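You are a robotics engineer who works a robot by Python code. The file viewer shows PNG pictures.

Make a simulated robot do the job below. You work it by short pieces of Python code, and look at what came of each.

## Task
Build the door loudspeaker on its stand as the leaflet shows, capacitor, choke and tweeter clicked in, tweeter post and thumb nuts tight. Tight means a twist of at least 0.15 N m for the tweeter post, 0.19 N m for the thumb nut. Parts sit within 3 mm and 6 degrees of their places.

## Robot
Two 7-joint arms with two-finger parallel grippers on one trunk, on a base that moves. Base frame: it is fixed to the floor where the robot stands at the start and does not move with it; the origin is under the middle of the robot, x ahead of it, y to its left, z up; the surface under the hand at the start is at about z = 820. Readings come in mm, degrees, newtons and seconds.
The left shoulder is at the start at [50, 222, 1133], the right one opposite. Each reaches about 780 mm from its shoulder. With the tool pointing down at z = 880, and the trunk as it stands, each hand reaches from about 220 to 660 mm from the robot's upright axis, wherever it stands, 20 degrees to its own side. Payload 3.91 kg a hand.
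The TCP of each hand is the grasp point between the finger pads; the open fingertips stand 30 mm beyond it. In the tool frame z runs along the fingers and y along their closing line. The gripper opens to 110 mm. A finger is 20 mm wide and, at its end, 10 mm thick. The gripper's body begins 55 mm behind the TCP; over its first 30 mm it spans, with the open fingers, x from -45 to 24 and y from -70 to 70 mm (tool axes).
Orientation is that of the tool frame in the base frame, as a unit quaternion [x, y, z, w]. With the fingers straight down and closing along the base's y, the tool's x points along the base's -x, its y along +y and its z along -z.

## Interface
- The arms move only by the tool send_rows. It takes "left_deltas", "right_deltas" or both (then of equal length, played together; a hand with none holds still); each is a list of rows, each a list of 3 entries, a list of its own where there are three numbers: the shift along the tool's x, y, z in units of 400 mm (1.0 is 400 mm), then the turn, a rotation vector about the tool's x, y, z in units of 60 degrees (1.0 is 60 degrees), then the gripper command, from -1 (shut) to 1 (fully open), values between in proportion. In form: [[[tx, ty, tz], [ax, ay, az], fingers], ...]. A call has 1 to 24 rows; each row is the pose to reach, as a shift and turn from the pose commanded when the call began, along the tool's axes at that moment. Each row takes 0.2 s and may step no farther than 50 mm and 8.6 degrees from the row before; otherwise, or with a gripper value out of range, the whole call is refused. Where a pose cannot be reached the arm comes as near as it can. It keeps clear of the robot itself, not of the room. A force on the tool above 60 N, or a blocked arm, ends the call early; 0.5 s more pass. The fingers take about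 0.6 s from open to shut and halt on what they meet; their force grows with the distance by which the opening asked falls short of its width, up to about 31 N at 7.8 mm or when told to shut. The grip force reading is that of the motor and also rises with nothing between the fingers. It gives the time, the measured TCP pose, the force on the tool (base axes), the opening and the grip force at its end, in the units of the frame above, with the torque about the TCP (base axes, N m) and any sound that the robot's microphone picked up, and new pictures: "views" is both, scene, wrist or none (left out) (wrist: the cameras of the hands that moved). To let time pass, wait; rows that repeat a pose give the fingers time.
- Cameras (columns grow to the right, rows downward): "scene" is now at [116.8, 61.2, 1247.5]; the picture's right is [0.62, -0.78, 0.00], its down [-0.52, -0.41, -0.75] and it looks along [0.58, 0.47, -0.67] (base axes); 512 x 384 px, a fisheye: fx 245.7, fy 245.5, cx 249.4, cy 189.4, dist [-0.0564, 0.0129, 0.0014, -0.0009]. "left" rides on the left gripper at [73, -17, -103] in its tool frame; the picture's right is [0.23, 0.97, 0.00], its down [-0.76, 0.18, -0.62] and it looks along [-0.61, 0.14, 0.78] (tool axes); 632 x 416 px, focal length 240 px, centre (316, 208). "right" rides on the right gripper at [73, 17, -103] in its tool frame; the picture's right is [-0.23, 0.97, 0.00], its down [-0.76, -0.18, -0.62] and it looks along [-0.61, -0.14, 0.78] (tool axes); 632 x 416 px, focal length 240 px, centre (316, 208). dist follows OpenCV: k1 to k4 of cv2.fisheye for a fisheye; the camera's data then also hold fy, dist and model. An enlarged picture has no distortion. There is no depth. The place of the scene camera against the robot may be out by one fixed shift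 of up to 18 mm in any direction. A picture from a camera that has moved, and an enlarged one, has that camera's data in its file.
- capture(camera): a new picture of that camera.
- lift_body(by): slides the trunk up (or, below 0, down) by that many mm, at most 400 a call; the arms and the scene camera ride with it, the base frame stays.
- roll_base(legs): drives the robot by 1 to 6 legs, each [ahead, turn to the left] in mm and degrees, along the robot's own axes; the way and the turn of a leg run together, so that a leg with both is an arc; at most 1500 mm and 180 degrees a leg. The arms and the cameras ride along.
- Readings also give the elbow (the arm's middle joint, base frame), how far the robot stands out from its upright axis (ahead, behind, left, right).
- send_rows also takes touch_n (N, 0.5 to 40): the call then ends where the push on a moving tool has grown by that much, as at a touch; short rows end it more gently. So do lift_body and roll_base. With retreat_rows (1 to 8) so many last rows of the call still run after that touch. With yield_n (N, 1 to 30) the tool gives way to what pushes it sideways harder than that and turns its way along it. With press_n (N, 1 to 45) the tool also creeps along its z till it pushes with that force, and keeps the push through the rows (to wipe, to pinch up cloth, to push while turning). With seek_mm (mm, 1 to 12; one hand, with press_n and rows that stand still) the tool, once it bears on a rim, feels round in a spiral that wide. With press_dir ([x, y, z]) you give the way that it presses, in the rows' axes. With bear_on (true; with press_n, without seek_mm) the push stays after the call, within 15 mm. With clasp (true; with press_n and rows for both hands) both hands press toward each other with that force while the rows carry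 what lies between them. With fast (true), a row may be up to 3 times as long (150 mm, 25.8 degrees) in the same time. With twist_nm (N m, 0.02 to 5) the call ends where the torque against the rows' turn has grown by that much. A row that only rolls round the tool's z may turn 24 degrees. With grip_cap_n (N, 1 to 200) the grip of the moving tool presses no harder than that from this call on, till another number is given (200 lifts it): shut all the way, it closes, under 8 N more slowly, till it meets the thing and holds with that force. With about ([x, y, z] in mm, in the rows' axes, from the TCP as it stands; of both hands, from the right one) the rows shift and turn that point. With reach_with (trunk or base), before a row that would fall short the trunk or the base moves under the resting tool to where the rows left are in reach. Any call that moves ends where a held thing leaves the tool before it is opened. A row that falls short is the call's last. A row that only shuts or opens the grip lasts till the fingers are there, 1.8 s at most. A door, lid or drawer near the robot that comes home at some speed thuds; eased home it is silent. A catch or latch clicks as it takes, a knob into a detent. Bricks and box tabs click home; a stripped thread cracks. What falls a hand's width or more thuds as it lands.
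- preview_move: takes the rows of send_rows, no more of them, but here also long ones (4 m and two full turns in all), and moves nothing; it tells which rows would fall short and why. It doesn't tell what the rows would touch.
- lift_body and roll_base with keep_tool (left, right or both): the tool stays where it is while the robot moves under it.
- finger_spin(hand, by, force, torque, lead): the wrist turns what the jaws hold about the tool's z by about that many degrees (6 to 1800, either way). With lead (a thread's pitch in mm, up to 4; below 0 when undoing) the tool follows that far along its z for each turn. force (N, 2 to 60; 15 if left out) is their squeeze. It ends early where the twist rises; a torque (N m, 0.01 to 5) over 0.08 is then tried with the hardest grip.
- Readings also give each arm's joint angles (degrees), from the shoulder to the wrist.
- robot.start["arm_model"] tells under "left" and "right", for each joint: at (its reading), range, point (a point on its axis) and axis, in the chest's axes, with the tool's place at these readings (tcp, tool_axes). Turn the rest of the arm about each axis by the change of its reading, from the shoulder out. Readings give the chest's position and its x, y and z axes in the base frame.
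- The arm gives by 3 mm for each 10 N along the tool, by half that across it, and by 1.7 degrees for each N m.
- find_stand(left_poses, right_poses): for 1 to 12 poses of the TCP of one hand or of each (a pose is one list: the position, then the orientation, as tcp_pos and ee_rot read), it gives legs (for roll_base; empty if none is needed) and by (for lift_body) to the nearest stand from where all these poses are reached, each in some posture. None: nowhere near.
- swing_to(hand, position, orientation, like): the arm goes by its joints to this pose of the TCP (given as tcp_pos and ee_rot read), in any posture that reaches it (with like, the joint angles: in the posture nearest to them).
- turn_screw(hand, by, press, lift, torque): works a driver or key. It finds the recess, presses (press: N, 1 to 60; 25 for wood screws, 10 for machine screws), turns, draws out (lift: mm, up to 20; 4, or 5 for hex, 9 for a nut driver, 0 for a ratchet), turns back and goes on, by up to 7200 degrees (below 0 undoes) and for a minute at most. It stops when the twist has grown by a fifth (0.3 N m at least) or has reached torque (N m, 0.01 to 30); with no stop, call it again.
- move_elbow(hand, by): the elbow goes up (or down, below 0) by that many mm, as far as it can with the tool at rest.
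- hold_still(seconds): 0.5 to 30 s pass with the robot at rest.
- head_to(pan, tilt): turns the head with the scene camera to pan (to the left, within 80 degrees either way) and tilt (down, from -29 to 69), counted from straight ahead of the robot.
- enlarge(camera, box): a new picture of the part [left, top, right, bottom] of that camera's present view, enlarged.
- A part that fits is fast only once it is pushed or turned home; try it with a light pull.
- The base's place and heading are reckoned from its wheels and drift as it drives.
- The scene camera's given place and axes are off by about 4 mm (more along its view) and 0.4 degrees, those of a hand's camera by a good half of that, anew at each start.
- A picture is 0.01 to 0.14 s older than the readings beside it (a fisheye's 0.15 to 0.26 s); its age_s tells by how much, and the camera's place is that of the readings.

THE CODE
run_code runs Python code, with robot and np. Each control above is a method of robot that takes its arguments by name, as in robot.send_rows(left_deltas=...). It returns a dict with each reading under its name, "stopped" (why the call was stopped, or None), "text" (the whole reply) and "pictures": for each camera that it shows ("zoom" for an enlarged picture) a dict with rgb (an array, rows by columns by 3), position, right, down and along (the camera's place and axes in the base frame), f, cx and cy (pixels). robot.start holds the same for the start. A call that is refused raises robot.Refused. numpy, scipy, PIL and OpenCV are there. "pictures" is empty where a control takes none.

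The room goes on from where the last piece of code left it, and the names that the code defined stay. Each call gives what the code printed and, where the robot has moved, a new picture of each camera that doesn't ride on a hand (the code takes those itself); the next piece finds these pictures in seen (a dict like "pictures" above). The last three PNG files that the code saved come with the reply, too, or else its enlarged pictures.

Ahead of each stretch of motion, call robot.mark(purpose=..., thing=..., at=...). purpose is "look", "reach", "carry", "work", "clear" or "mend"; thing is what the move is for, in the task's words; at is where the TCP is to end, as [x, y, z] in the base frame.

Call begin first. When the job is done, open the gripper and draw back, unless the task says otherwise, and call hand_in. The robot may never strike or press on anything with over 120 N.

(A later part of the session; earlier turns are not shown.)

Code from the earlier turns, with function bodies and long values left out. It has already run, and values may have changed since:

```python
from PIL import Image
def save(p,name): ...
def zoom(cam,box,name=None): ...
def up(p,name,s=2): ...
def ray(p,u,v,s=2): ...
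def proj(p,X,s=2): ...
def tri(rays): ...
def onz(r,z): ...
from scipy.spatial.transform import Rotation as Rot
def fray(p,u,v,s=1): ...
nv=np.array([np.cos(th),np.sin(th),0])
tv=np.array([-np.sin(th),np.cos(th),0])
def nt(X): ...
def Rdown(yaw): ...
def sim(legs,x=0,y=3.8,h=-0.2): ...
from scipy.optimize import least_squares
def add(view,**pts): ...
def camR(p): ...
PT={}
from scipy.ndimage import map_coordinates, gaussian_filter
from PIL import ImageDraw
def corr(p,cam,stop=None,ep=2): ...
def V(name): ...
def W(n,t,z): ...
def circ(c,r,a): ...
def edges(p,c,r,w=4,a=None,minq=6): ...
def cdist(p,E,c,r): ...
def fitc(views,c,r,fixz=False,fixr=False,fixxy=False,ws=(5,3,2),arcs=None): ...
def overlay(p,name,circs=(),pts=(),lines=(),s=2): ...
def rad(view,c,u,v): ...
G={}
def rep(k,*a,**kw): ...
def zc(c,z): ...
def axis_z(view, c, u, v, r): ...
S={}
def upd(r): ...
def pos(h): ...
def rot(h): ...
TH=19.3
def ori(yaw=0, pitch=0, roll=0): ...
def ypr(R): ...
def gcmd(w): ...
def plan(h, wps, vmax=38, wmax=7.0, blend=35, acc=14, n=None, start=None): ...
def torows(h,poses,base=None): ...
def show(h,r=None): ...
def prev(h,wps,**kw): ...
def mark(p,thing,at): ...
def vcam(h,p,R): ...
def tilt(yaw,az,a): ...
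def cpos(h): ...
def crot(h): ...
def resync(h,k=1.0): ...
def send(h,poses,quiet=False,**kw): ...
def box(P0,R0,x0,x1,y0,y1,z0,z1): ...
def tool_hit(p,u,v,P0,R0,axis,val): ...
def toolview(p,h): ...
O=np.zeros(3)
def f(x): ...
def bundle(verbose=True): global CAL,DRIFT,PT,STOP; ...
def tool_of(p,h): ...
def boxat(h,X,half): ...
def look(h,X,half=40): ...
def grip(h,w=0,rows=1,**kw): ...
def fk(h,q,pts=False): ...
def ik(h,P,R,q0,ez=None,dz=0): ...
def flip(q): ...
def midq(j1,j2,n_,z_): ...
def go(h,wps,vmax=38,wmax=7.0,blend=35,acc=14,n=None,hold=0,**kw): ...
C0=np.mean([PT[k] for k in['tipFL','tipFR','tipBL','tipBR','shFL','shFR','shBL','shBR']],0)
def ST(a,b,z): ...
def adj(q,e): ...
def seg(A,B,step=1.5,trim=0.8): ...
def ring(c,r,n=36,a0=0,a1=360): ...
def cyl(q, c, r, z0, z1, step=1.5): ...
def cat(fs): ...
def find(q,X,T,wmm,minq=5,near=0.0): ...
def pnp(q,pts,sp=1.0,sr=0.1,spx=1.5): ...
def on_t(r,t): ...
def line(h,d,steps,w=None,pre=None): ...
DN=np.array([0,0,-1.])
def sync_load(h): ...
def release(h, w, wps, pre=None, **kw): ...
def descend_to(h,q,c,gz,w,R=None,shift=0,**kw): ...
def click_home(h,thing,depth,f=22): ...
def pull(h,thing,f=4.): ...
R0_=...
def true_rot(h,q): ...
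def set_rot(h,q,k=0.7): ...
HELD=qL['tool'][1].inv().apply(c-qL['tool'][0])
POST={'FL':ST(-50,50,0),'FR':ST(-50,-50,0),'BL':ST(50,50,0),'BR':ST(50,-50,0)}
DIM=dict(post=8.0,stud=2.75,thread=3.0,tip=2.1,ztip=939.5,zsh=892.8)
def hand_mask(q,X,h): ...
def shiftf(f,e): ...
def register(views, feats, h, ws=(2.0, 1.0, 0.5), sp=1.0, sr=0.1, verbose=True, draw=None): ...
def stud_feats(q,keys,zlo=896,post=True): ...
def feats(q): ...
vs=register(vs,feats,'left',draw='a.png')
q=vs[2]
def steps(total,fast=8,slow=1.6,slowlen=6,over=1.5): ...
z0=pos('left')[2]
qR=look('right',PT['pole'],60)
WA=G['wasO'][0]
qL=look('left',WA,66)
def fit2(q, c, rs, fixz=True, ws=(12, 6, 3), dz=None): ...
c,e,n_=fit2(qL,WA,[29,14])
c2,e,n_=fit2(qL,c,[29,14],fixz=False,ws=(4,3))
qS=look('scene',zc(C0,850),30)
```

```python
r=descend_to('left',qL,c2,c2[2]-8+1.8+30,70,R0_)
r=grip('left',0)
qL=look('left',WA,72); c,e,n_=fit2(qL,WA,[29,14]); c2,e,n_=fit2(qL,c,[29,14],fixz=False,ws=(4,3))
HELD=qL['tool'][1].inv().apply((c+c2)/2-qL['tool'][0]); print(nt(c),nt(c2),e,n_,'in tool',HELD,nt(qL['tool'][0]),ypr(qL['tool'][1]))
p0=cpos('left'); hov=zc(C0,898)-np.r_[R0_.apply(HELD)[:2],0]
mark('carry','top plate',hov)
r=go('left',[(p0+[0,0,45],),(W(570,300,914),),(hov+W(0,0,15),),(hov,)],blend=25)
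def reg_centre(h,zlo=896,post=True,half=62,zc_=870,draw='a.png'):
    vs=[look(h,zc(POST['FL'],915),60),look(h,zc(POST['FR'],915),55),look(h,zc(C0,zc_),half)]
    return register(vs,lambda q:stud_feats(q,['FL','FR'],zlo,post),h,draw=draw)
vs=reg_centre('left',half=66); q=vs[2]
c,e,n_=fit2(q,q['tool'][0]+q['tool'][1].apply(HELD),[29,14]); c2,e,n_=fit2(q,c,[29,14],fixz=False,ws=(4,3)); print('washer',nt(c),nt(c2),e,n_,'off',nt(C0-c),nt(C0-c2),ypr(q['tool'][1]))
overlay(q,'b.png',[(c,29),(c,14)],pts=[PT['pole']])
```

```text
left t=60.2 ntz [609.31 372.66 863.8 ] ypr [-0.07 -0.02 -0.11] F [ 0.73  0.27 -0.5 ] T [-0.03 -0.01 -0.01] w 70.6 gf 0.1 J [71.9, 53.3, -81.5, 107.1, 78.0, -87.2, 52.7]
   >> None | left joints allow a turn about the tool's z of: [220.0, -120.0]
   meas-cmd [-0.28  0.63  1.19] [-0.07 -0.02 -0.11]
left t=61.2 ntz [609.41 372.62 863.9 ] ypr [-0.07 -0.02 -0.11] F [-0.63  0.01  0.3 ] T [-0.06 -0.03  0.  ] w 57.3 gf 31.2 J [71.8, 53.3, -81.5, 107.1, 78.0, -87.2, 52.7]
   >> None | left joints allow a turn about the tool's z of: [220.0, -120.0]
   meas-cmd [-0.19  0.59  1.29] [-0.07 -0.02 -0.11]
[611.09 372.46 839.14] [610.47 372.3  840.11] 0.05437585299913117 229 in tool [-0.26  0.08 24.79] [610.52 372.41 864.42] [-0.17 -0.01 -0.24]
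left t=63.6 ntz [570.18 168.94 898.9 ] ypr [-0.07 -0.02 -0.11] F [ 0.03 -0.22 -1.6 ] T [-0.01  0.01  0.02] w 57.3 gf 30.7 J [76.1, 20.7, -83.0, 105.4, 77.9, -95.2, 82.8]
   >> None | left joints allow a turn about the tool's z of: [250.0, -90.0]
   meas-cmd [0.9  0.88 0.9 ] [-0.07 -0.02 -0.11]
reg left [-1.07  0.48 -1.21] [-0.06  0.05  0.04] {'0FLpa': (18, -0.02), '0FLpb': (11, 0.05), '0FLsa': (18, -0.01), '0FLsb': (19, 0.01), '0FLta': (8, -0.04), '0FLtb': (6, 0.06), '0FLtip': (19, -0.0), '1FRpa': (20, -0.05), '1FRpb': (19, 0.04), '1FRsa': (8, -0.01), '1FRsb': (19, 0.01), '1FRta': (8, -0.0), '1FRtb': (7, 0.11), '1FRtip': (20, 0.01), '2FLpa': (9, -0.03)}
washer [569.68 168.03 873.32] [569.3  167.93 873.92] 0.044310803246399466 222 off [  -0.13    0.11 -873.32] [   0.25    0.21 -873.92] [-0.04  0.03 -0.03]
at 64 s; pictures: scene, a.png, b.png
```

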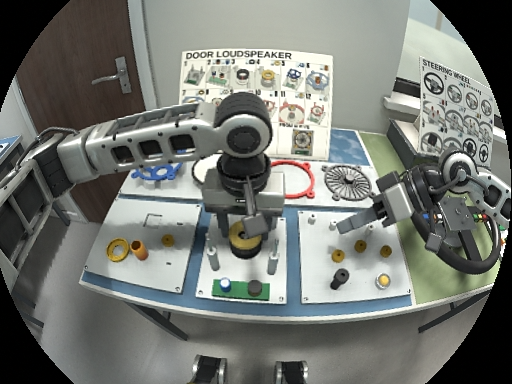

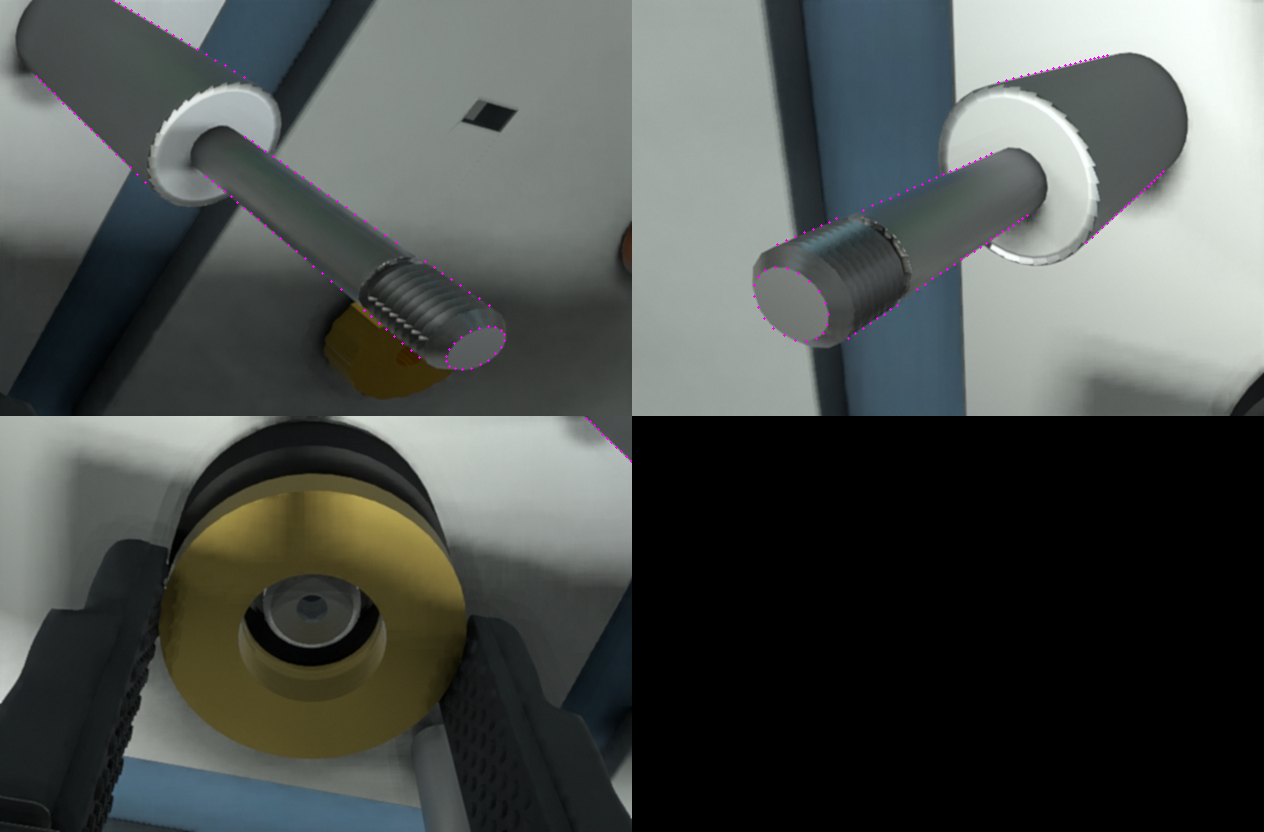

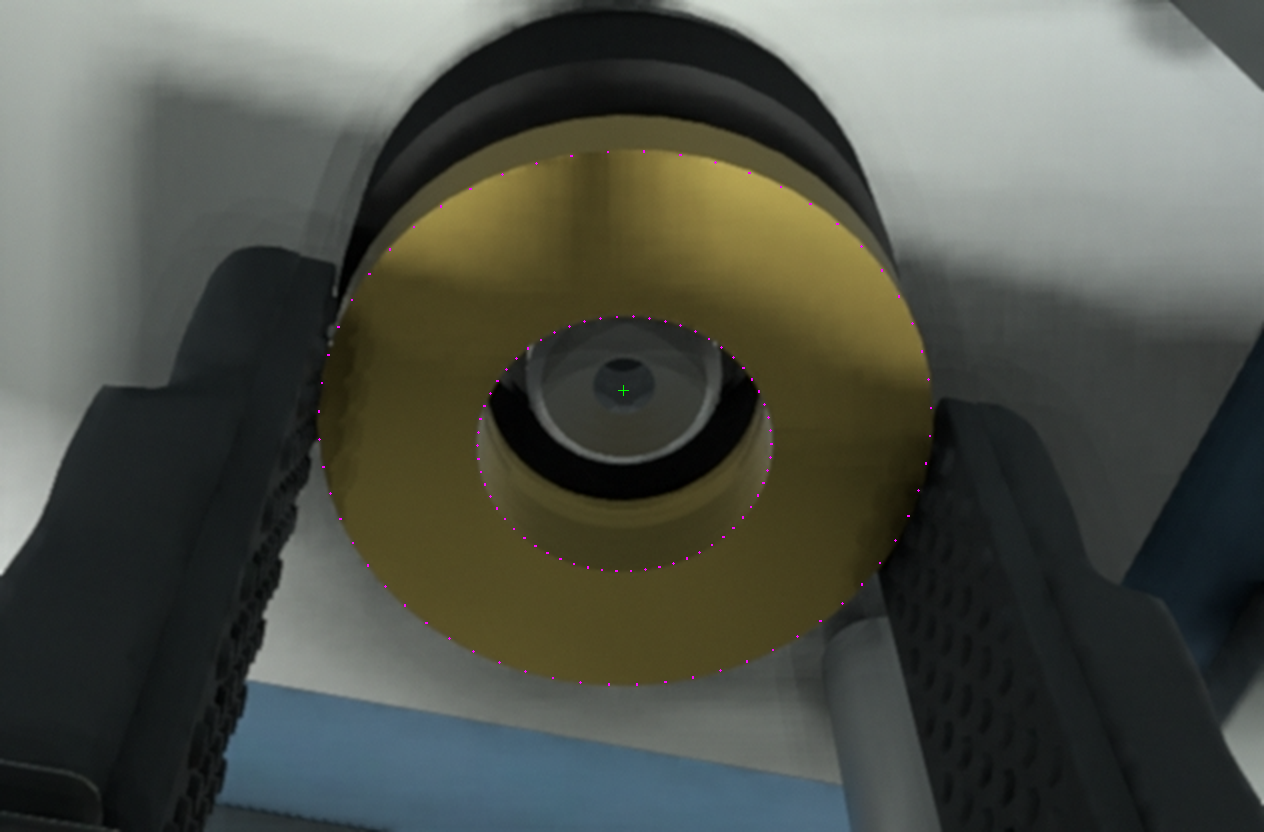

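```python
z0=pos('left')[2]
mark('carry','top plate',cpos('left')+W(0,.15,-12.6))
r=send('left',line('left',DN,steps(12.6,fast=4,slowlen=4,over=1.6),pre=W(0,.15,0)),touch_n=4); print('sank',z0-pos('left')[2])
vs=reg_centre('left',half=70,zc_=861,draw=None); q=vs[2]
c,e,n_=fit2(q,zc(C0,861.2),[29,14],ws=(10,5,3)); c2,e,n_=fit2(q,c,[29,14],fixz=False,ws=(4,3)); print('washer',nt(c),nt(c2),e,n_,'off',nt(C0-c),nt(C0-c2))
overlay(q,'b.png',[(c,29),(c,14),(zc(C0,861),8.7),(zc(C0,861),3.05)],pts=[PT['pole']])
```

```text
left t=65.2 ntz [570.18 168.94 884.  ] ypr [-0.07 -0.02 -0.11] F [-0.79  0.17  1.1 ] T [-0.07  0.01 -0.01] w 57.3 gf 31.1 J [74.7, 20.9, -84.0, 105.1, 76.3, -94.0, 82.4]
   >> None | left joints allow a turn about the tool's z of: [250.0, -100.0]
   meas-cmd [0.9  0.73 0.2 ] [-0.07 -0.02 -0.11]
sank 14.899999999999977
reg left [ 0.12  0.27 -0.52] [ 0.    0.01 -0.01] {'0FLpa': (16, -0.02), '0FLsa': (17, 0.03), '0FLsb': (19, 0.02), '0FLta': (8, -0.21), '0FLtb': (3, 0.05), '0FLtip': (18, -0.0), '1FRpa': (20, -0.02), '1FRpb': (17, 0.07), '1FRsa': (11, -0.01), '1FRsb': (15, 0.0), '1FRta': (8, -0.07), '1FRtb': (7, 0.09), '1FRtip': (17, -0.02), '2FLpa': (8, -0.02)}
washer [568.33 168.5  861.2 ] [568.78 168.64 860.37] 0.046961317065303376 217 off [   1.22   -0.37 -861.2 ] [   0.76   -0.5  -860.37]
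at 65 s; pictures: scene, b.png
```

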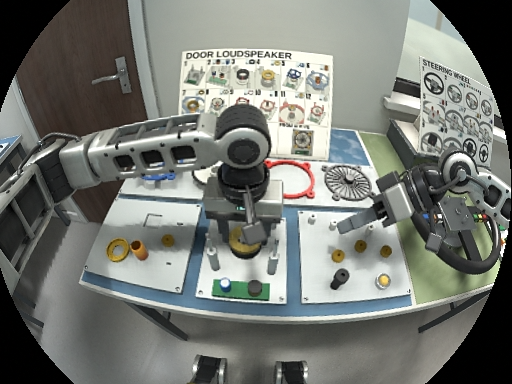

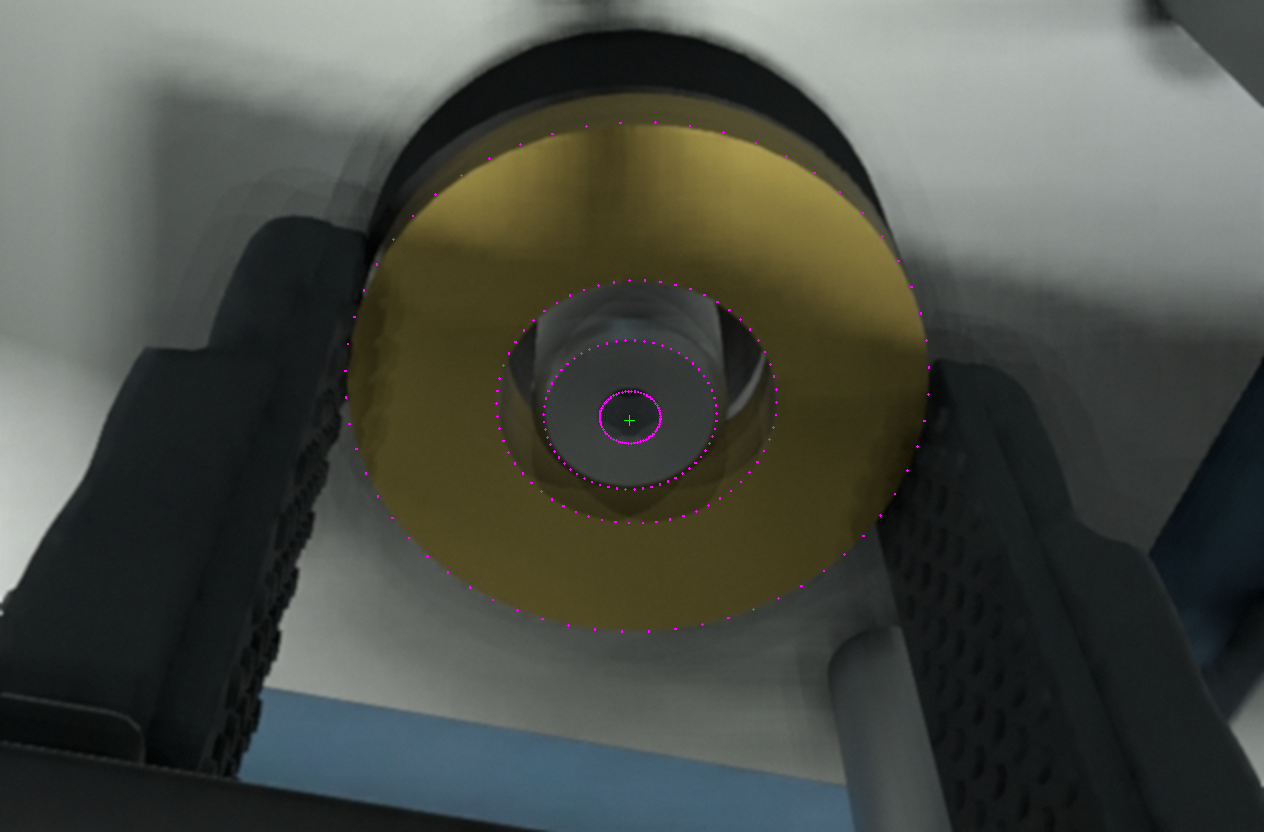

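```python
mark('carry','top plate',pos('left')+W(.9,-.5,0))
r=send('left',[(cpos('left')+W(.9,-.5,.5),crot('left'),0)]*2)
vs=reg_centre('left',half=70,zc_=861,draw=None); q=vs[2]
c2,e,n_=fit2(q,zc(C0,860.5),[29,14],fixz=False,ws=(10,5,3)); print('washer',nt(c2),e,n_,'off',nt(C0-c2))
cp,e,n_=fit2(q,zc(C0,860.5),[8.6,3.05],ws=(4,3)); print('pole',nt(cp),e,n_)
overlay(q,'b.png',[(c2,29),(c2,14),(cp,8.6),(cp,3.05)])
```

```text
left t=65.7 ntz [569.73 168.57 883.9 ] ypr [-0.07 -0.02 -0.11] F [-1.12 -0.77 -0.1 ] T [-0.02 -0.02 -0.03] w 57.3 gf 31.2 J [74.7, 20.7, -84.0, 104.8, 76.4, -93.9, 82.2]
   >> None | left joints allow a turn about the tool's z of: [250.0, -100.0]
   meas-cmd [-0.45  0.86 -0.4 ] [-0.07 -0.02 -0.11]
reg left [0.62 0.51 0.36] [-0.03  0.02  0.04] {'0FLpa': (15, -0.01), '0FLsa': (18, 0.01), '0FLsb': (19, 0.03), '0FLta': (7, -0.23), '0FLtb': (7, 0.04), '0FLtip': (16, -0.01), '1FRpa': (14, -0.04), '1FRpb': (19, 0.03), '1FRsa': (11, -0.01), '1FRsb': (15, 0.01), '1FRta': (8, -0.02), '1FRtb': (7, 0.12), '1FRtip': (18, -0.01), '2FLpa': (8, 0.01)}
washer [569.71 167.74 860.32] 0.049388334675644074 211 off [  -0.16    0.4  -860.32]
pole [569.5 168.1 860.5] 0.0616870783235306 214
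at 66 s; pictures: scene, b.png
```

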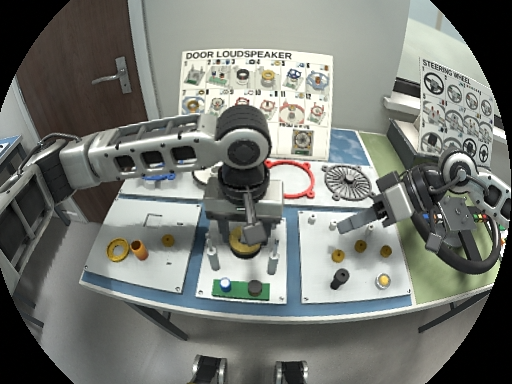

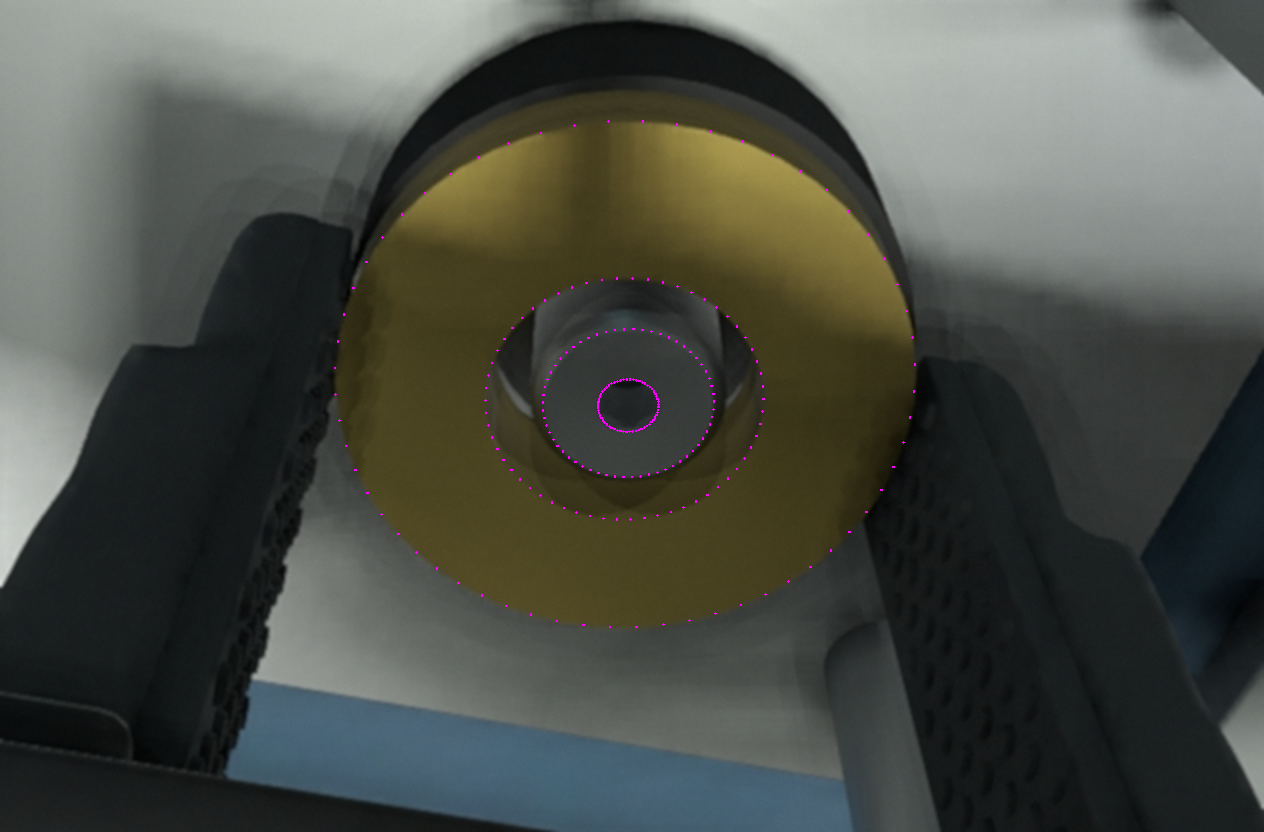

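```python
DIM['zsh']=892.4
BC=np.mean([PT[k] for k in['bFL','bFR','bBL','bBR']],0); print(nt(BC))
mark('clear','top plate',zc(C0,915))
r=send('left',[(cpos('left'),crot('left'),70)],quiet=True)
gb=BC+W(-36.5,0,0)
mark('reach','basket',zc(gb,866))
r=go('left',[(zc(cpos('left'),918),R0_,70),(W(572,300,925),R0_,60),(zc(gb,928)+W(-12,-6,0),R0_,24),(zc(gb,906),R0_,24)],blend=30)
qL=look('left',BC+W(-35,0,-10),105); overlay(qL,'a.png',[(BC,64),(BC,56)]+[(PT[k],3.4) for k in['bFL','bFR']])
qS=look('scene',zc(C0,855),28); overlay(qS,'b.png',[(zc(C0,860.8),29),(zc(C0,860.8),14)],pts=[PT['pole']])
```

```text
[763.64 401.38 866.91]
left t=69.3 ntz [727.43 401.33 905.4 ] ypr [-0.3  -0.36 -0.06] F [-0.22  0.29  0.1 ] T [ 0.01  0.03 -0.01] w 24.3 gf 0.0 J [79.8, 39.7, -79.2, 73.3, 81.5, -92.0, 32.0]
   >> None | left joints allow a turn about the tool's z of: [200.0, -140.0]
   meas-cmd [ 0.28 -0.05 -0.6 ] [-0.3  -0.36 -0.06]
at 69 s; pictures: scene, a.png, b.png
```

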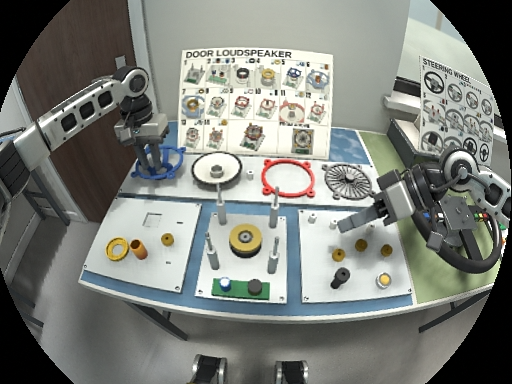

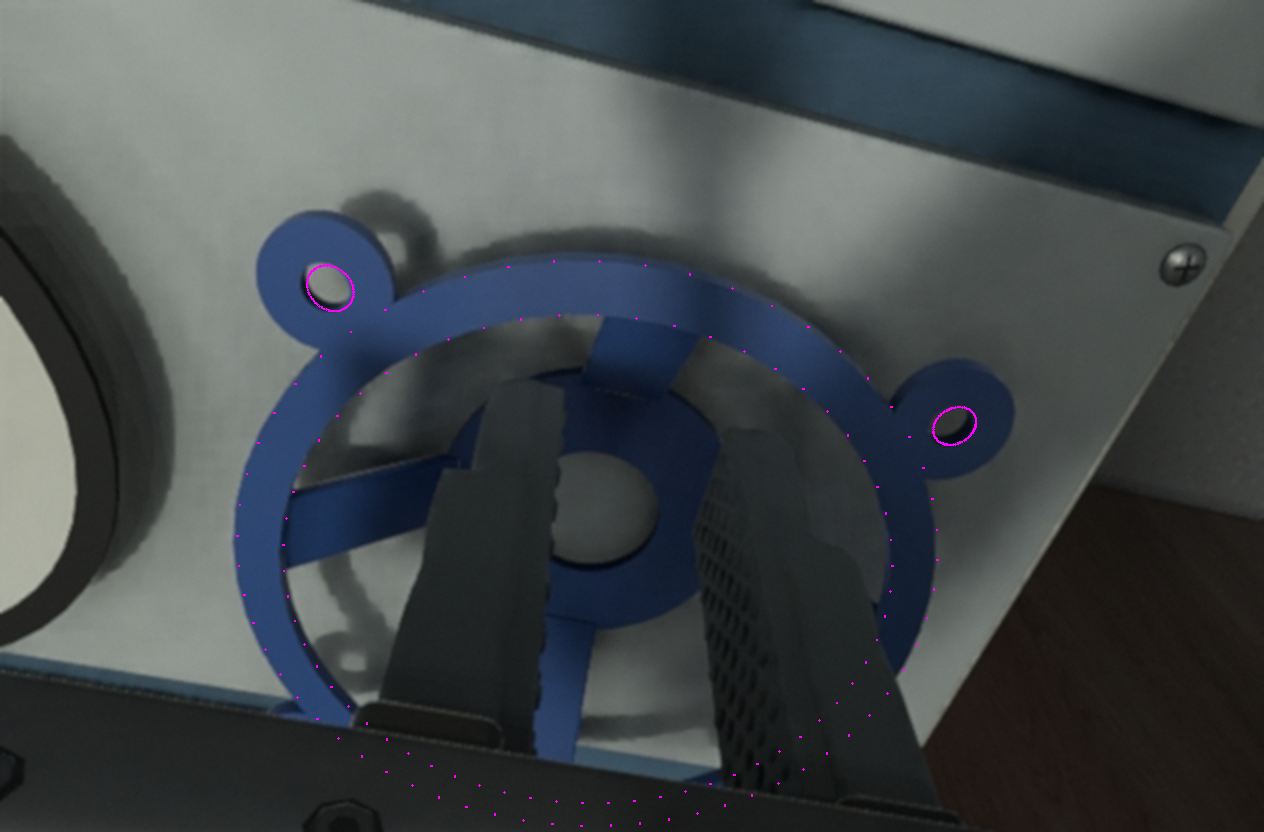

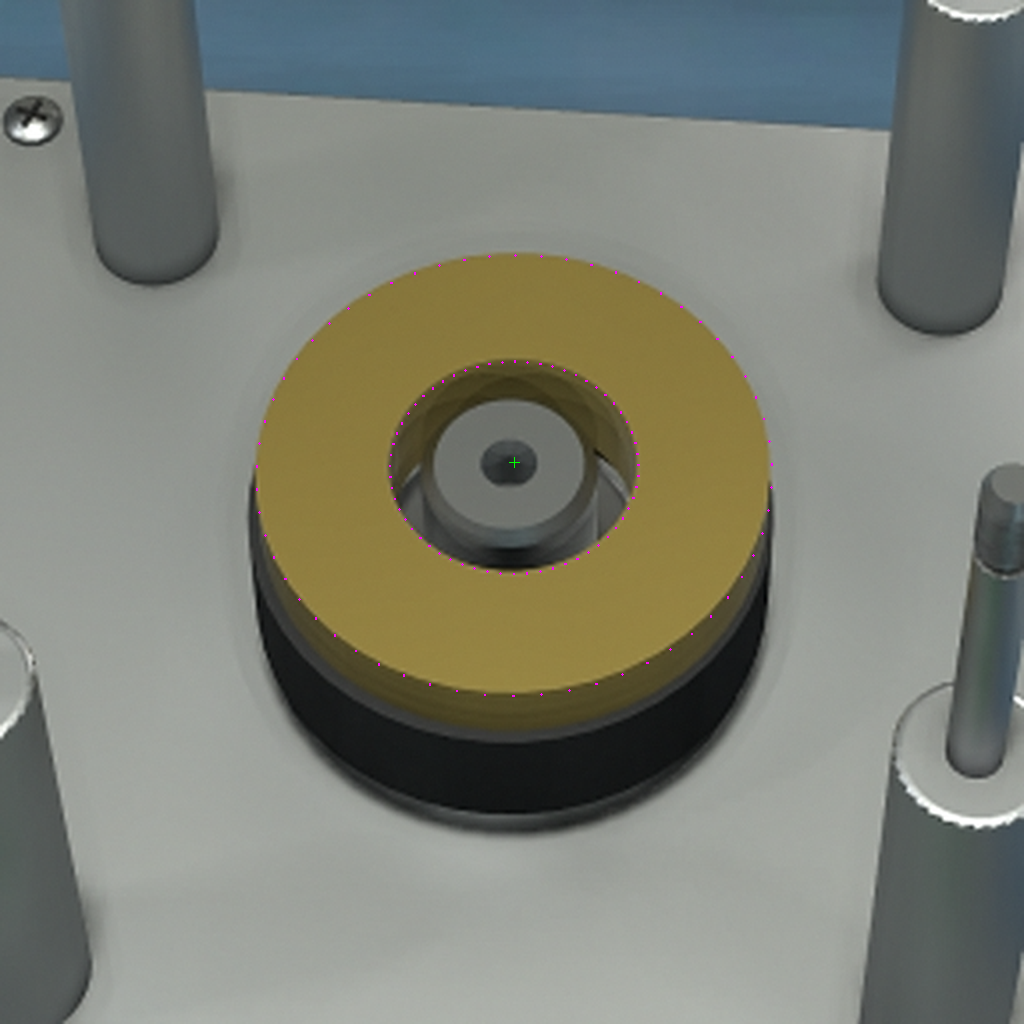

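```python
def lugged(ro,ri,rl,rh,hub=None):
    F={}
    for i in range(4):
        a=45+90*i; c=np.array([50*np.sign(np.cos(np.radians(a))),50*np.sign(np.sin(np.radians(a))),0])
        F[f'o{i}']=ring(O,ro,24,a+12,a+78); F[f'l{i}']=ring(c,rl,24,a-115,a+115); F[f'h{i}']=ring(c,rh,18)
    if ri: F['in']=ring(O,ri,90)
    if hub: F['hub']=ring([0,0,hub[1]],hub[0],36)
    return F
def fit_part(views,hs,model,c,R,sig=(3,3,3,1,1,3),ws=(2,1,0.5),draw=None,verbose=True,minq=4,keep=None):
    # returns centre and orientation; sig: prior widths (mm, degrees), about the table's n,t,z axes
    c=np.array(c,float); sig=np.array(sig,float); e=np.zeros(6); B=np.array([nv,tv,[0,0,1]]).T
    def pose(e): return c+B@e[:3],Rot.from_rotvec(np.radians(B@e[3:]))*R
    for w in ws:
        cc,RR=pose(e); M_=[]
        for i,(q,h) in enumerate(zip(views,hs)):
            for name,(X,T) in model.items():
                Xw=cc+RR.apply(X); ok,E,N,sc=find(q,Xw,RR.apply(T),w,minq=minq,near=0.3); ok&=hand_mask(q,Xw,h)
                if keep: ok&=keep(q,name,Xw)
                if ok.sum()>1: M_.append((i,name,X[ok],E[ok],N[ok],sc[ok]))
        def res(e,parts=False):
            cc,RR=pose(e); o=[((proj(views[i],cc+RR.apply(X),1)-E)*N).sum(1)/sc for i,_,X,E,N,sc in M_]
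            return o if parts else np.r_[np.concatenate(o)/0.12,e/sig*3]
        def rho(z):
            n_=len(z)-6; r_=np.vstack([np.log1p(z),1/(1+z),-1/(1+z)**2]); r_[0,n_:]=z[n_:]; r_[1,n_:]=1; r_[2,n_:]=0; return r_
        e=least_squares(res,e,loss=rho).x
    cc,RR=pose(e)
    if verbose: print('part',nt(cc),'yaw,pitch,roll',ypr(RR*Rot.from_quat([0,1,0,0])),{f'{i}{n_}':(len(o),round(float(np.median(o)),2)) for (i,n_,*_),o in zip(M_,res(e,True))})
    if draw:
        ims=[]
        for q,h in zip(views,hs):
            im=Image.fromarray(np.asarray(q['rgb']).astype('uint8')); s_=2 if len(views)==1 else 1
            im=im.resize((im.width*s_,im.height*s_),Image.LANCZOS); d=ImageDraw.Draw(im)
            for X,T in model.values():
                Xw=cc+RR.apply(X)
                for u,v in proj(q,Xw[hand_mask(q,Xw,h)],s_): d.ellipse([u-.8,v-.8,u+.8,v+.8],fill=(255,0,255))
            ims.append(np.array(im.resize((632,416)) if len(views)>1 and im.size!=(632,416) else im))
        if len(ims)>1:
            while len(ims)%2: ims.append(ims[0]*0)
            Image.fromarray(np.vstack([np.hstack(ims[i:i+2]) for i in range(0,len(ims),2)])).save(draw)
        else: Image.fromarray(ims[0]).save(draw)
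    return cc,RR
RT=Rot.from_euler('z',TH,degrees=True)
MB=lugged(64,56,10,3.4,hub=(14,-33))
vs=[qL,look('left',PT['bFL'],35),look('left',PT['bFR'],35)]
cb,Rb=fit_part(vs,['left']*3,MB,BC,RT,sig=(3,3,2,.2,.2,2),draw='a.png')
for u,v,z in[(584,388,-33),(668,397,-33),(605,317,-12),(699,337,-12),(454,454,-33),(292,492,-4),(288,568,-4)]: print(nt(onz(ray(qL,u,v),cb[2]+z)-cb))
print('tool',nt(qL['tool'][0]),ypr(qL['tool'][1]))
```

```text
part [763.6  400.78 867.26] yaw,pitch,roll [-0.02 -0.13 -0.07] {'0o0': (10, -0.1), '0o1': (21, 0.01), '0l1': (18, -0.02), '0h1': (18, 0.07), '0o2': (23, -0.01), '0l2': (24, 0.01), '0h2': (18, 0.07), '0in': (47, -0.01), '0hub': (20, 0.1), '1o0': (3, 0.03), '1o1': (9, -0.08), '1l1': (19, 0.12), '1h1': (18, 0.14), '1in': (13, -0.02), '2o1': (5, -0.11), '2o2': (4, -0.12), '2l2': (24, -0.0), '2h2': (18, 0.18), '2in': (11, -0.11)}
[-27.69  -7.04 -33.  ]
[-29.57   9.46 -33.  ]
[-50.47  -7.8  -12.  ]
[-50.69   8.14 -12.  ]
[ -7.39 -30.01 -33.  ]
[-10.32 -55.06  -4.  ]
[  6.66 -55.44  -4.  ]
tool [727.12 400.69 906.6 ] [-0.22 -0.31 -0.04]
at 69 s; pictures: a.png
```

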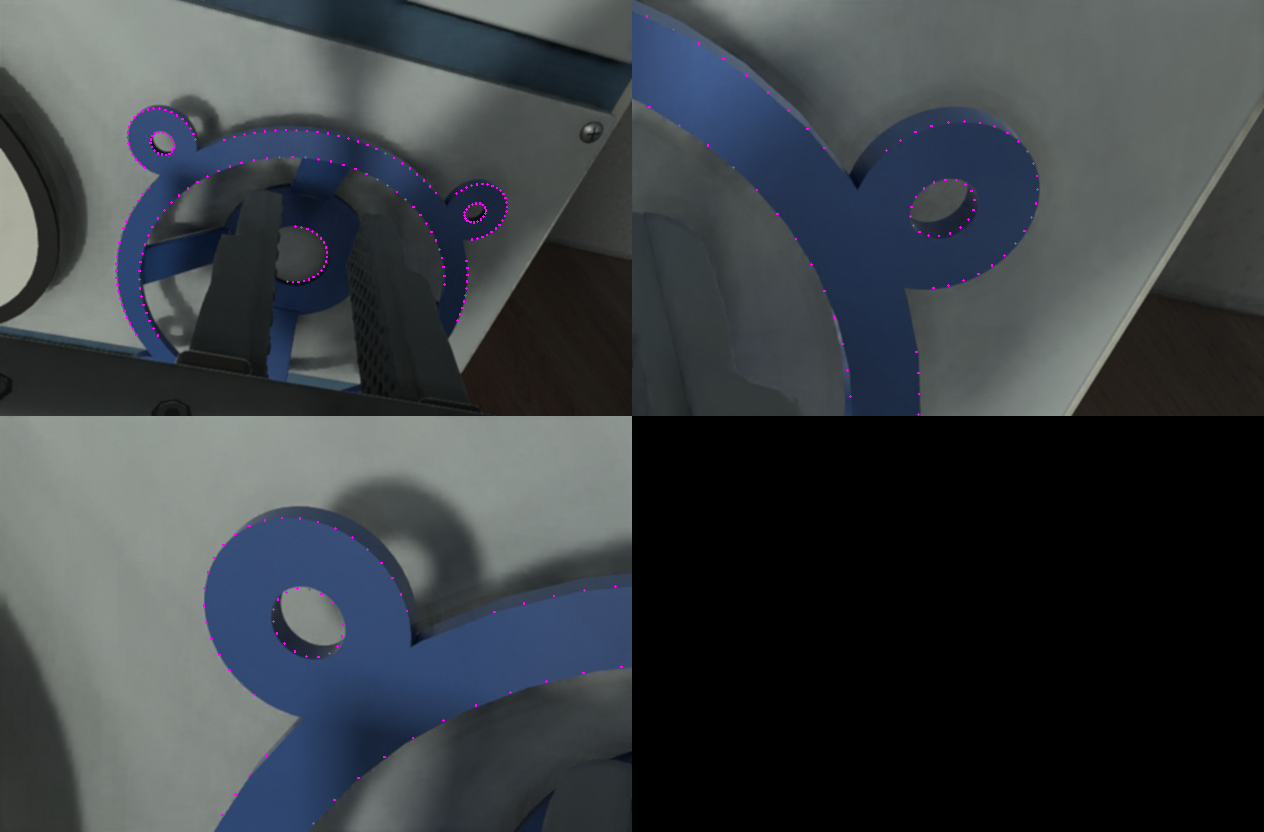

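```python
MB=lugged(64,56,10,3.52,hub=(14,-33))
set_rot('left',qL)
r=descend_to('left',qL,cb+W(-36,0,0),cb[2]-33+3+30,23,R0_,touch_n=6)
if not r['stopped']: r=grip('left',0)
vs=[look('left',cb+W(-35,0,-10),125),look('left',cb+W(-50,50,0),45),look('left',cb+W(-50,-50,0),45)]
cb,Rb=fit_part(vs,['left']*3,MB,cb,RT,sig=(3,3,2,1,1,2),draw='a.png')
tp,tR=vs[0]['tool']; HB=(tR.inv().apply(cb-tp),tR.inv()*Rb); print(HB[0],ypr(tR))
```

```text
left t=71.3 ntz [728.07 401.95 867.  ] ypr [-0.19  0.11 -0.02] F [ 0.18 -0.38  0.1 ] T [ 0.02 -0.05 -0.01] w 24.3 gf 0.3 J [75.8, 39.1, -79.9, 72.1, 79.1, -87.4, 31.6]
   >> None | left joints allow a turn about the tool's z of: [200.0, -140.0]
   meas-cmd [ 0.47  1.18 -0.26] [-0.19  0.11 -0.02]
left t=71.8 ntz [728.03 401.86 867.  ] ypr [-0.3   0.23 -0.04] F [-1.42 -1.62  0.  ] T [0.   0.   0.04] w 15.4 gf 30.4 J [75.7, 39.1, -79.9, 72.1, 79.1, -87.4, 31.6]
   >> None | left joints allow a turn about the tool's z of: [200.0, -140.0]
   meas-cmd [ 0.44  1.08 -0.26] [-0.3   0.23 -0.04]
part [765.21 401.25 867.06] yaw,pitch,roll [-0.51  0.42  0.41] {'0o0': (9, -0.01), '0o1': (24, 0.55), '0l1': (17, -0.08), '0h1': (17, -0.07), '0o2': (11, -0.01), '0l2': (18, 0.0), '0h2': (12, -0.25), '0in': (37, -0.45), '0hub': (8, -0.27), '1o0': (4, 0.13), '1o1': (4, 0.0), '1l1': (21, 0.07), '1h1': (16, 0.01), '1in': (10, -0.09), '2o2': (5, -0.2), '2l2': (15, 0.02), '2h2': (9, -0.24)}
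[-35.51   0.31   0.91] [-0.19  0.23  0.11]
at 72 s; pictures: scene, a.png
```

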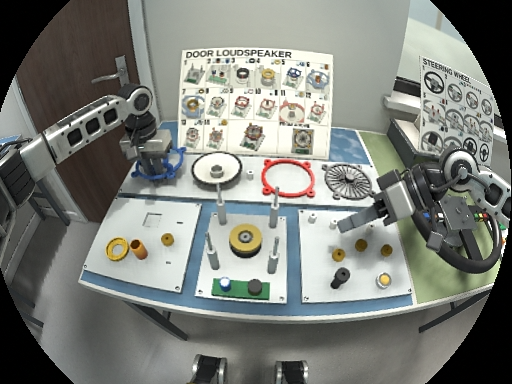

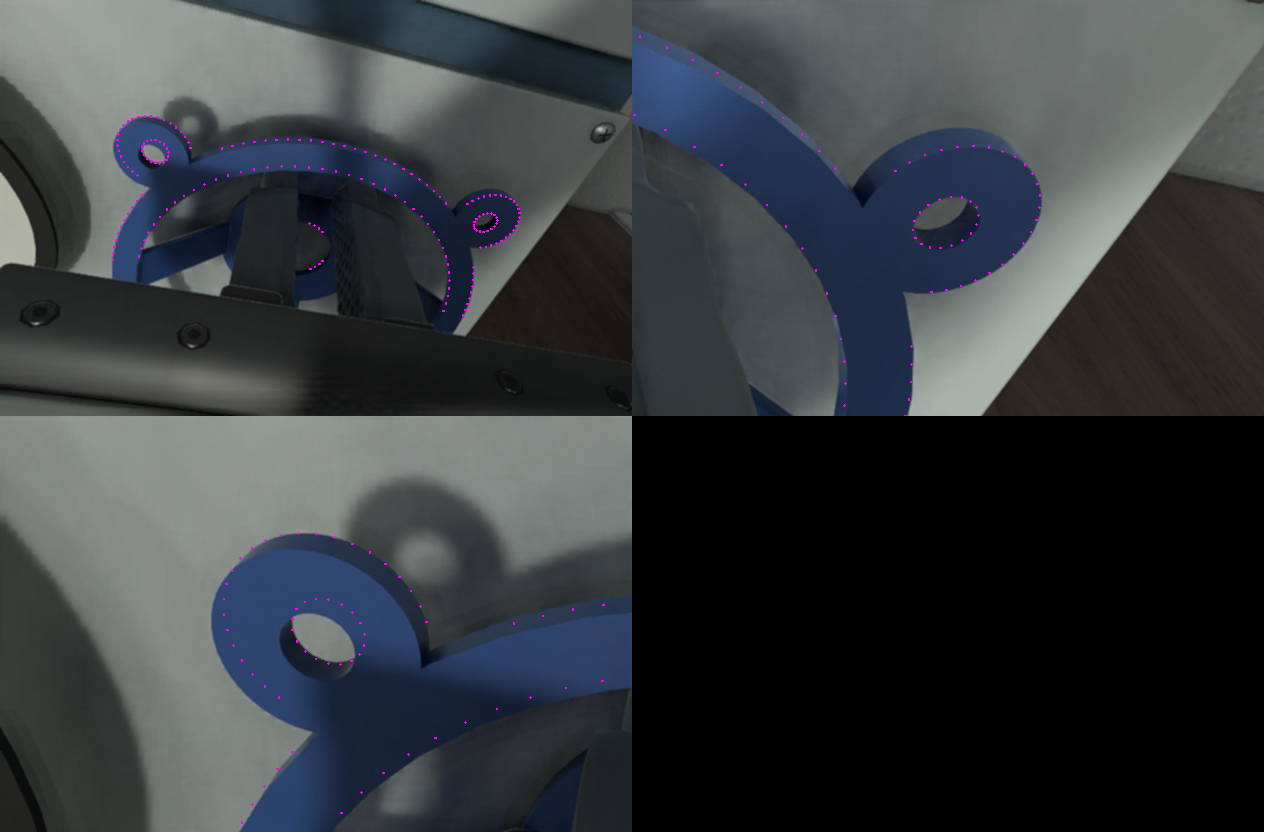

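```python
def silh(model,thick,cam_local,both=False):
    # move the points whose wall faces the camera down to the lower edge (the outline); both: keep the upper edge too
    F={}
    for k,(X,T) in model.items():
        if k=='hub': F[k]=(X,T); continue
        N=np.stack([T[:,1],-T[:,0],0*T[:,0]],1)*(-1 if k[0] in 'hi' else 1)
        face=((cam_local-X)*N).sum(1)>0
        X2=X.copy(); X2[face,2]-=thick
        if both: X2=np.vstack([X2,X[face]]); T=np.vstack([T,T[face]])
        F[k]=(X2,T)
    return F
def local(q,c,R): return R.inv().apply(q['position']-c)
c0=cb.copy()
MBs={k:v for k,v in MB.items() if k!='hub'}
cb,Rb=fit_part(vs,['left']*3,silh(MBs,4,local(vs[0],cb,RT)),cb,RT,sig=(3,3,3,2,2,3),ws=(4,2.5,1.2,.6))
cb,Rb=fit_part(vs,['left']*3,silh(MBs,4,local(vs[0],cb,Rb),True),cb,Rb,sig=(3,3,3,2,2,3),ws=(.6,.4),draw='a.png')
HB=(tR.inv().apply(cb-tp),tR.inv()*Rb); print(HB[0],ypr(tR))
```

```text
part [765.5  401.31 867.79] yaw,pitch,roll [ 0.28 -0.24 -0.05] {'0o0': (9, -0.17), '0o1': (24, 0.03), '0l1': (24, -0.08), '0h1': (16, 0.12), '0o2': (10, -0.0), '0l2': (24, -0.0), '0h2': (18, 0.14), '0in': (41, 0.0), '1o0': (4, 0.03), '1o1': (8, -0.02), '1l1': (24, 0.03), '1h1': (14, 0.08), '1in': (14, -0.01), '2o1': (4, -0.04), '2o2': (4, -0.13), '2l2': (24, -0.01), '2h2': (17, 0.11), '2in': (9, -0.06)}
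part [765.49 401.31 867.87] yaw,pitch,roll [ 0.29 -0.15 -0.03] {'0o0': (9, -0.17), '0o1': (43, -0.0), '0l1': (27, -0.08), '0h1': (26, 0.0), '0o2': (13, -0.0), '0l2': (37, -0.0), '0h2': (28, 0.0), '0in': (48, -0.0), '1o0': (4, 0.01), '1o1': (18, -0.05), '1l1': (31, 0.02), '1h1': (23, 0.07), '1in': (19, 0.01), '2o1': (9, -0.07), '2o2': (7, -0.08), '2l2': (37, -0.01), '2h2': (25, 0.08), '2in': (9, -0.07)}
[-35.8    0.38   0.1 ] [-0.19  0.23  0.11]
at 72 s; pictures: a.png
```

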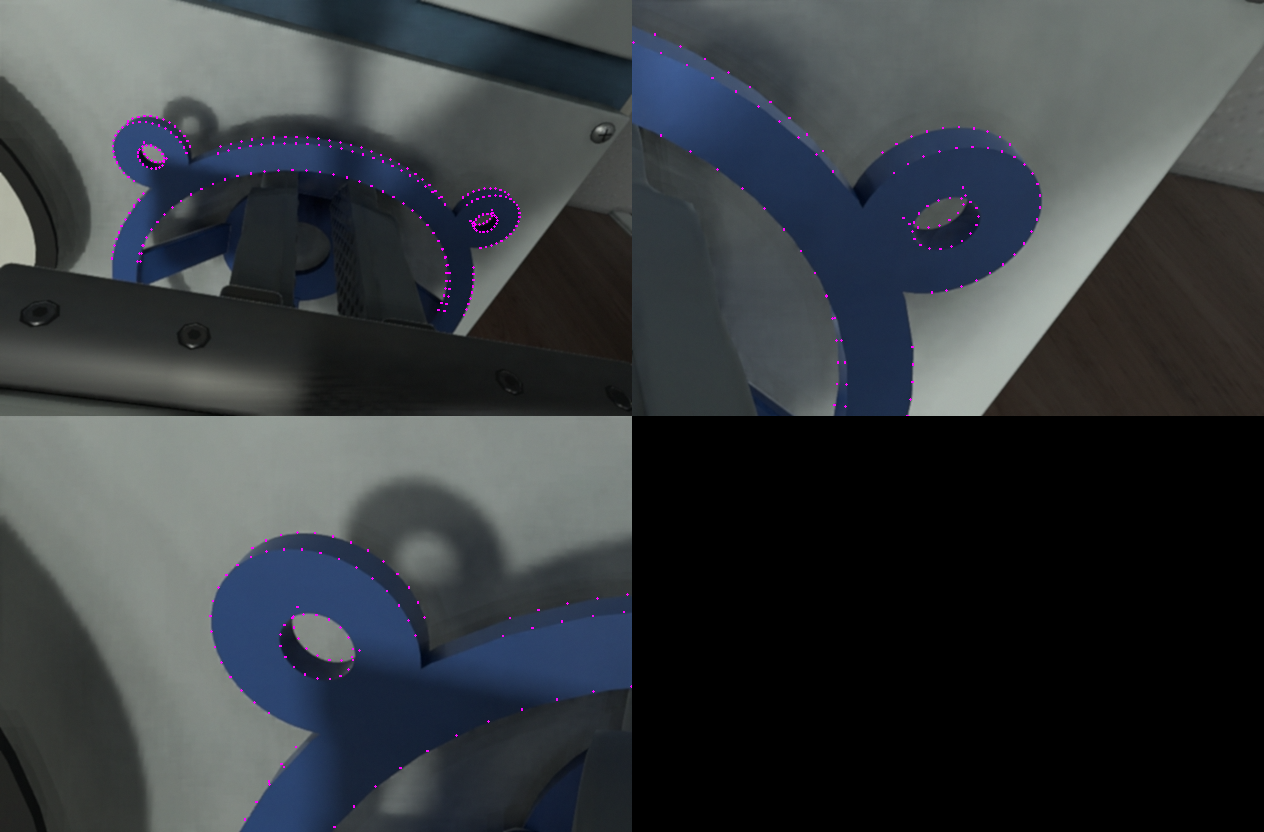

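```python
RS=Rot.from_euler('z',19.24,degrees=True)
def tool_for(H,c,R):   # tool pose that puts the held part at (c,R)
    Rt=R*H[1].inv(); return c-Rt.apply(H[0]),Rt
resync('left',0.5)
hp,hR=tool_for(HB,zc(C0,948.5),RS); print(nt(hp),ypr(hR))
hR=ori(ypr(hR)[0]); p0=cpos('left')
mark('carry','basket',hp)
r=go('left',[(p0+[0,0,25],),(p0+W(-25,-25,122),),(hp+[0,0,42],hR),(hp,hR)],blend=32)
vs=[look('left',zc(C0,940)+W(-35,0,-10),125),look('left',zc(POST['FL'],930),55),look('left',zc(POST['FR'],930),55)]
tp,tR=vs[0]['tool']; cb=tp+tR.apply(HB[0]); Rb=tR*HB[1]
cb,Rb=fit_part(vs,['left']*3,silh(MBs,4,local(vs[0],cb,Rb)),cb,Rb,sig=(2,2,2,2,2,2),ws=(2.5,1.2,.6))
cb,Rb=fit_part(vs,['left']*3,silh(MBs,4,local(vs[0],cb,Rb),True),cb,Rb,sig=(2,2,2,2,2,2),ws=(.6,.4),draw='a.png')
HB=(tR.inv().apply(cb-tp),tR.inv()*Rb); print(HB[0],ypr(tR))
qR=look('right',zc(C0,935),85); up(qR,'b.png')
up(look('left',zc(C0,900),200),'c.png')
```

```text
[533.75 168.09 948.37] [-0.53  0.37  0.14]
left t=75.0 ntz [535.6  167.91 945.9 ] ypr [-0.3   0.02  0.11] F [ 0.8   0.46 -1.7 ] T [-0.01  0.03  0.02] w 15.4 gf 31.3 J [85.0, 21.5, -83.7, 113.5, 87.3, -95.9, 91.0]
   >> None | left joints allow a turn about the tool's z of: [260.0, -80.0]
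   meas-cmd [ 1.85 -0.18 -2.47] [0.23 0.02 0.11]
part [570.93 167.3  946.97] yaw,pitch,roll [ 0.3  -0.58 -0.15] {'0o0': (9, -0.2), '0o1': (24, -0.0), '0l1': (24, 0.0), '0h1': (16, 0.07), '0o2': (9, -0.02), '0l2': (24, -0.01), '0h2': (18, 0.08), '0in': (42, 0.07), '1o0': (3, -0.08), '1o1': (13, -0.07), '1l1': (24, 0.03), '1h1': (14, 0.04), '1in': (16, -0.01), '2o1': (9, -0.05), '2o2': (2, -0.45), '2l2': (22, -0.01), '2h2': (17, 0.1), '2in': (13, -0.02)}
part [570.92 167.29 947.21] yaw,pitch,roll [ 0.27 -0.25 -0.19] {'0o0': (9, -0.26), '0o1': (48, 0.06), '0l1': (34, 0.07), '0h1': (26, -0.07), '0o2': (11, -0.01), '0l2': (37, 0.0), '0h2': (28, 0.0), '0in': (51, -0.0), '1o0': (3, -0.08), '1o1': (25, -0.06), '1l1': (34, 0.0), '1h1': (24, 0.04), '1in': (18, -0.03), '2o1': (18, -0.05), '2o2': (5, -0.0), '2l2': (36, 0.01), '2h2': (25, 0.09), '2in': (13, -0.04)}
[-35.76   0.37   0.12] [-0.18  0.23  0.01]
at 75 s; pictures: scene, a.png, b.png, c.png
```

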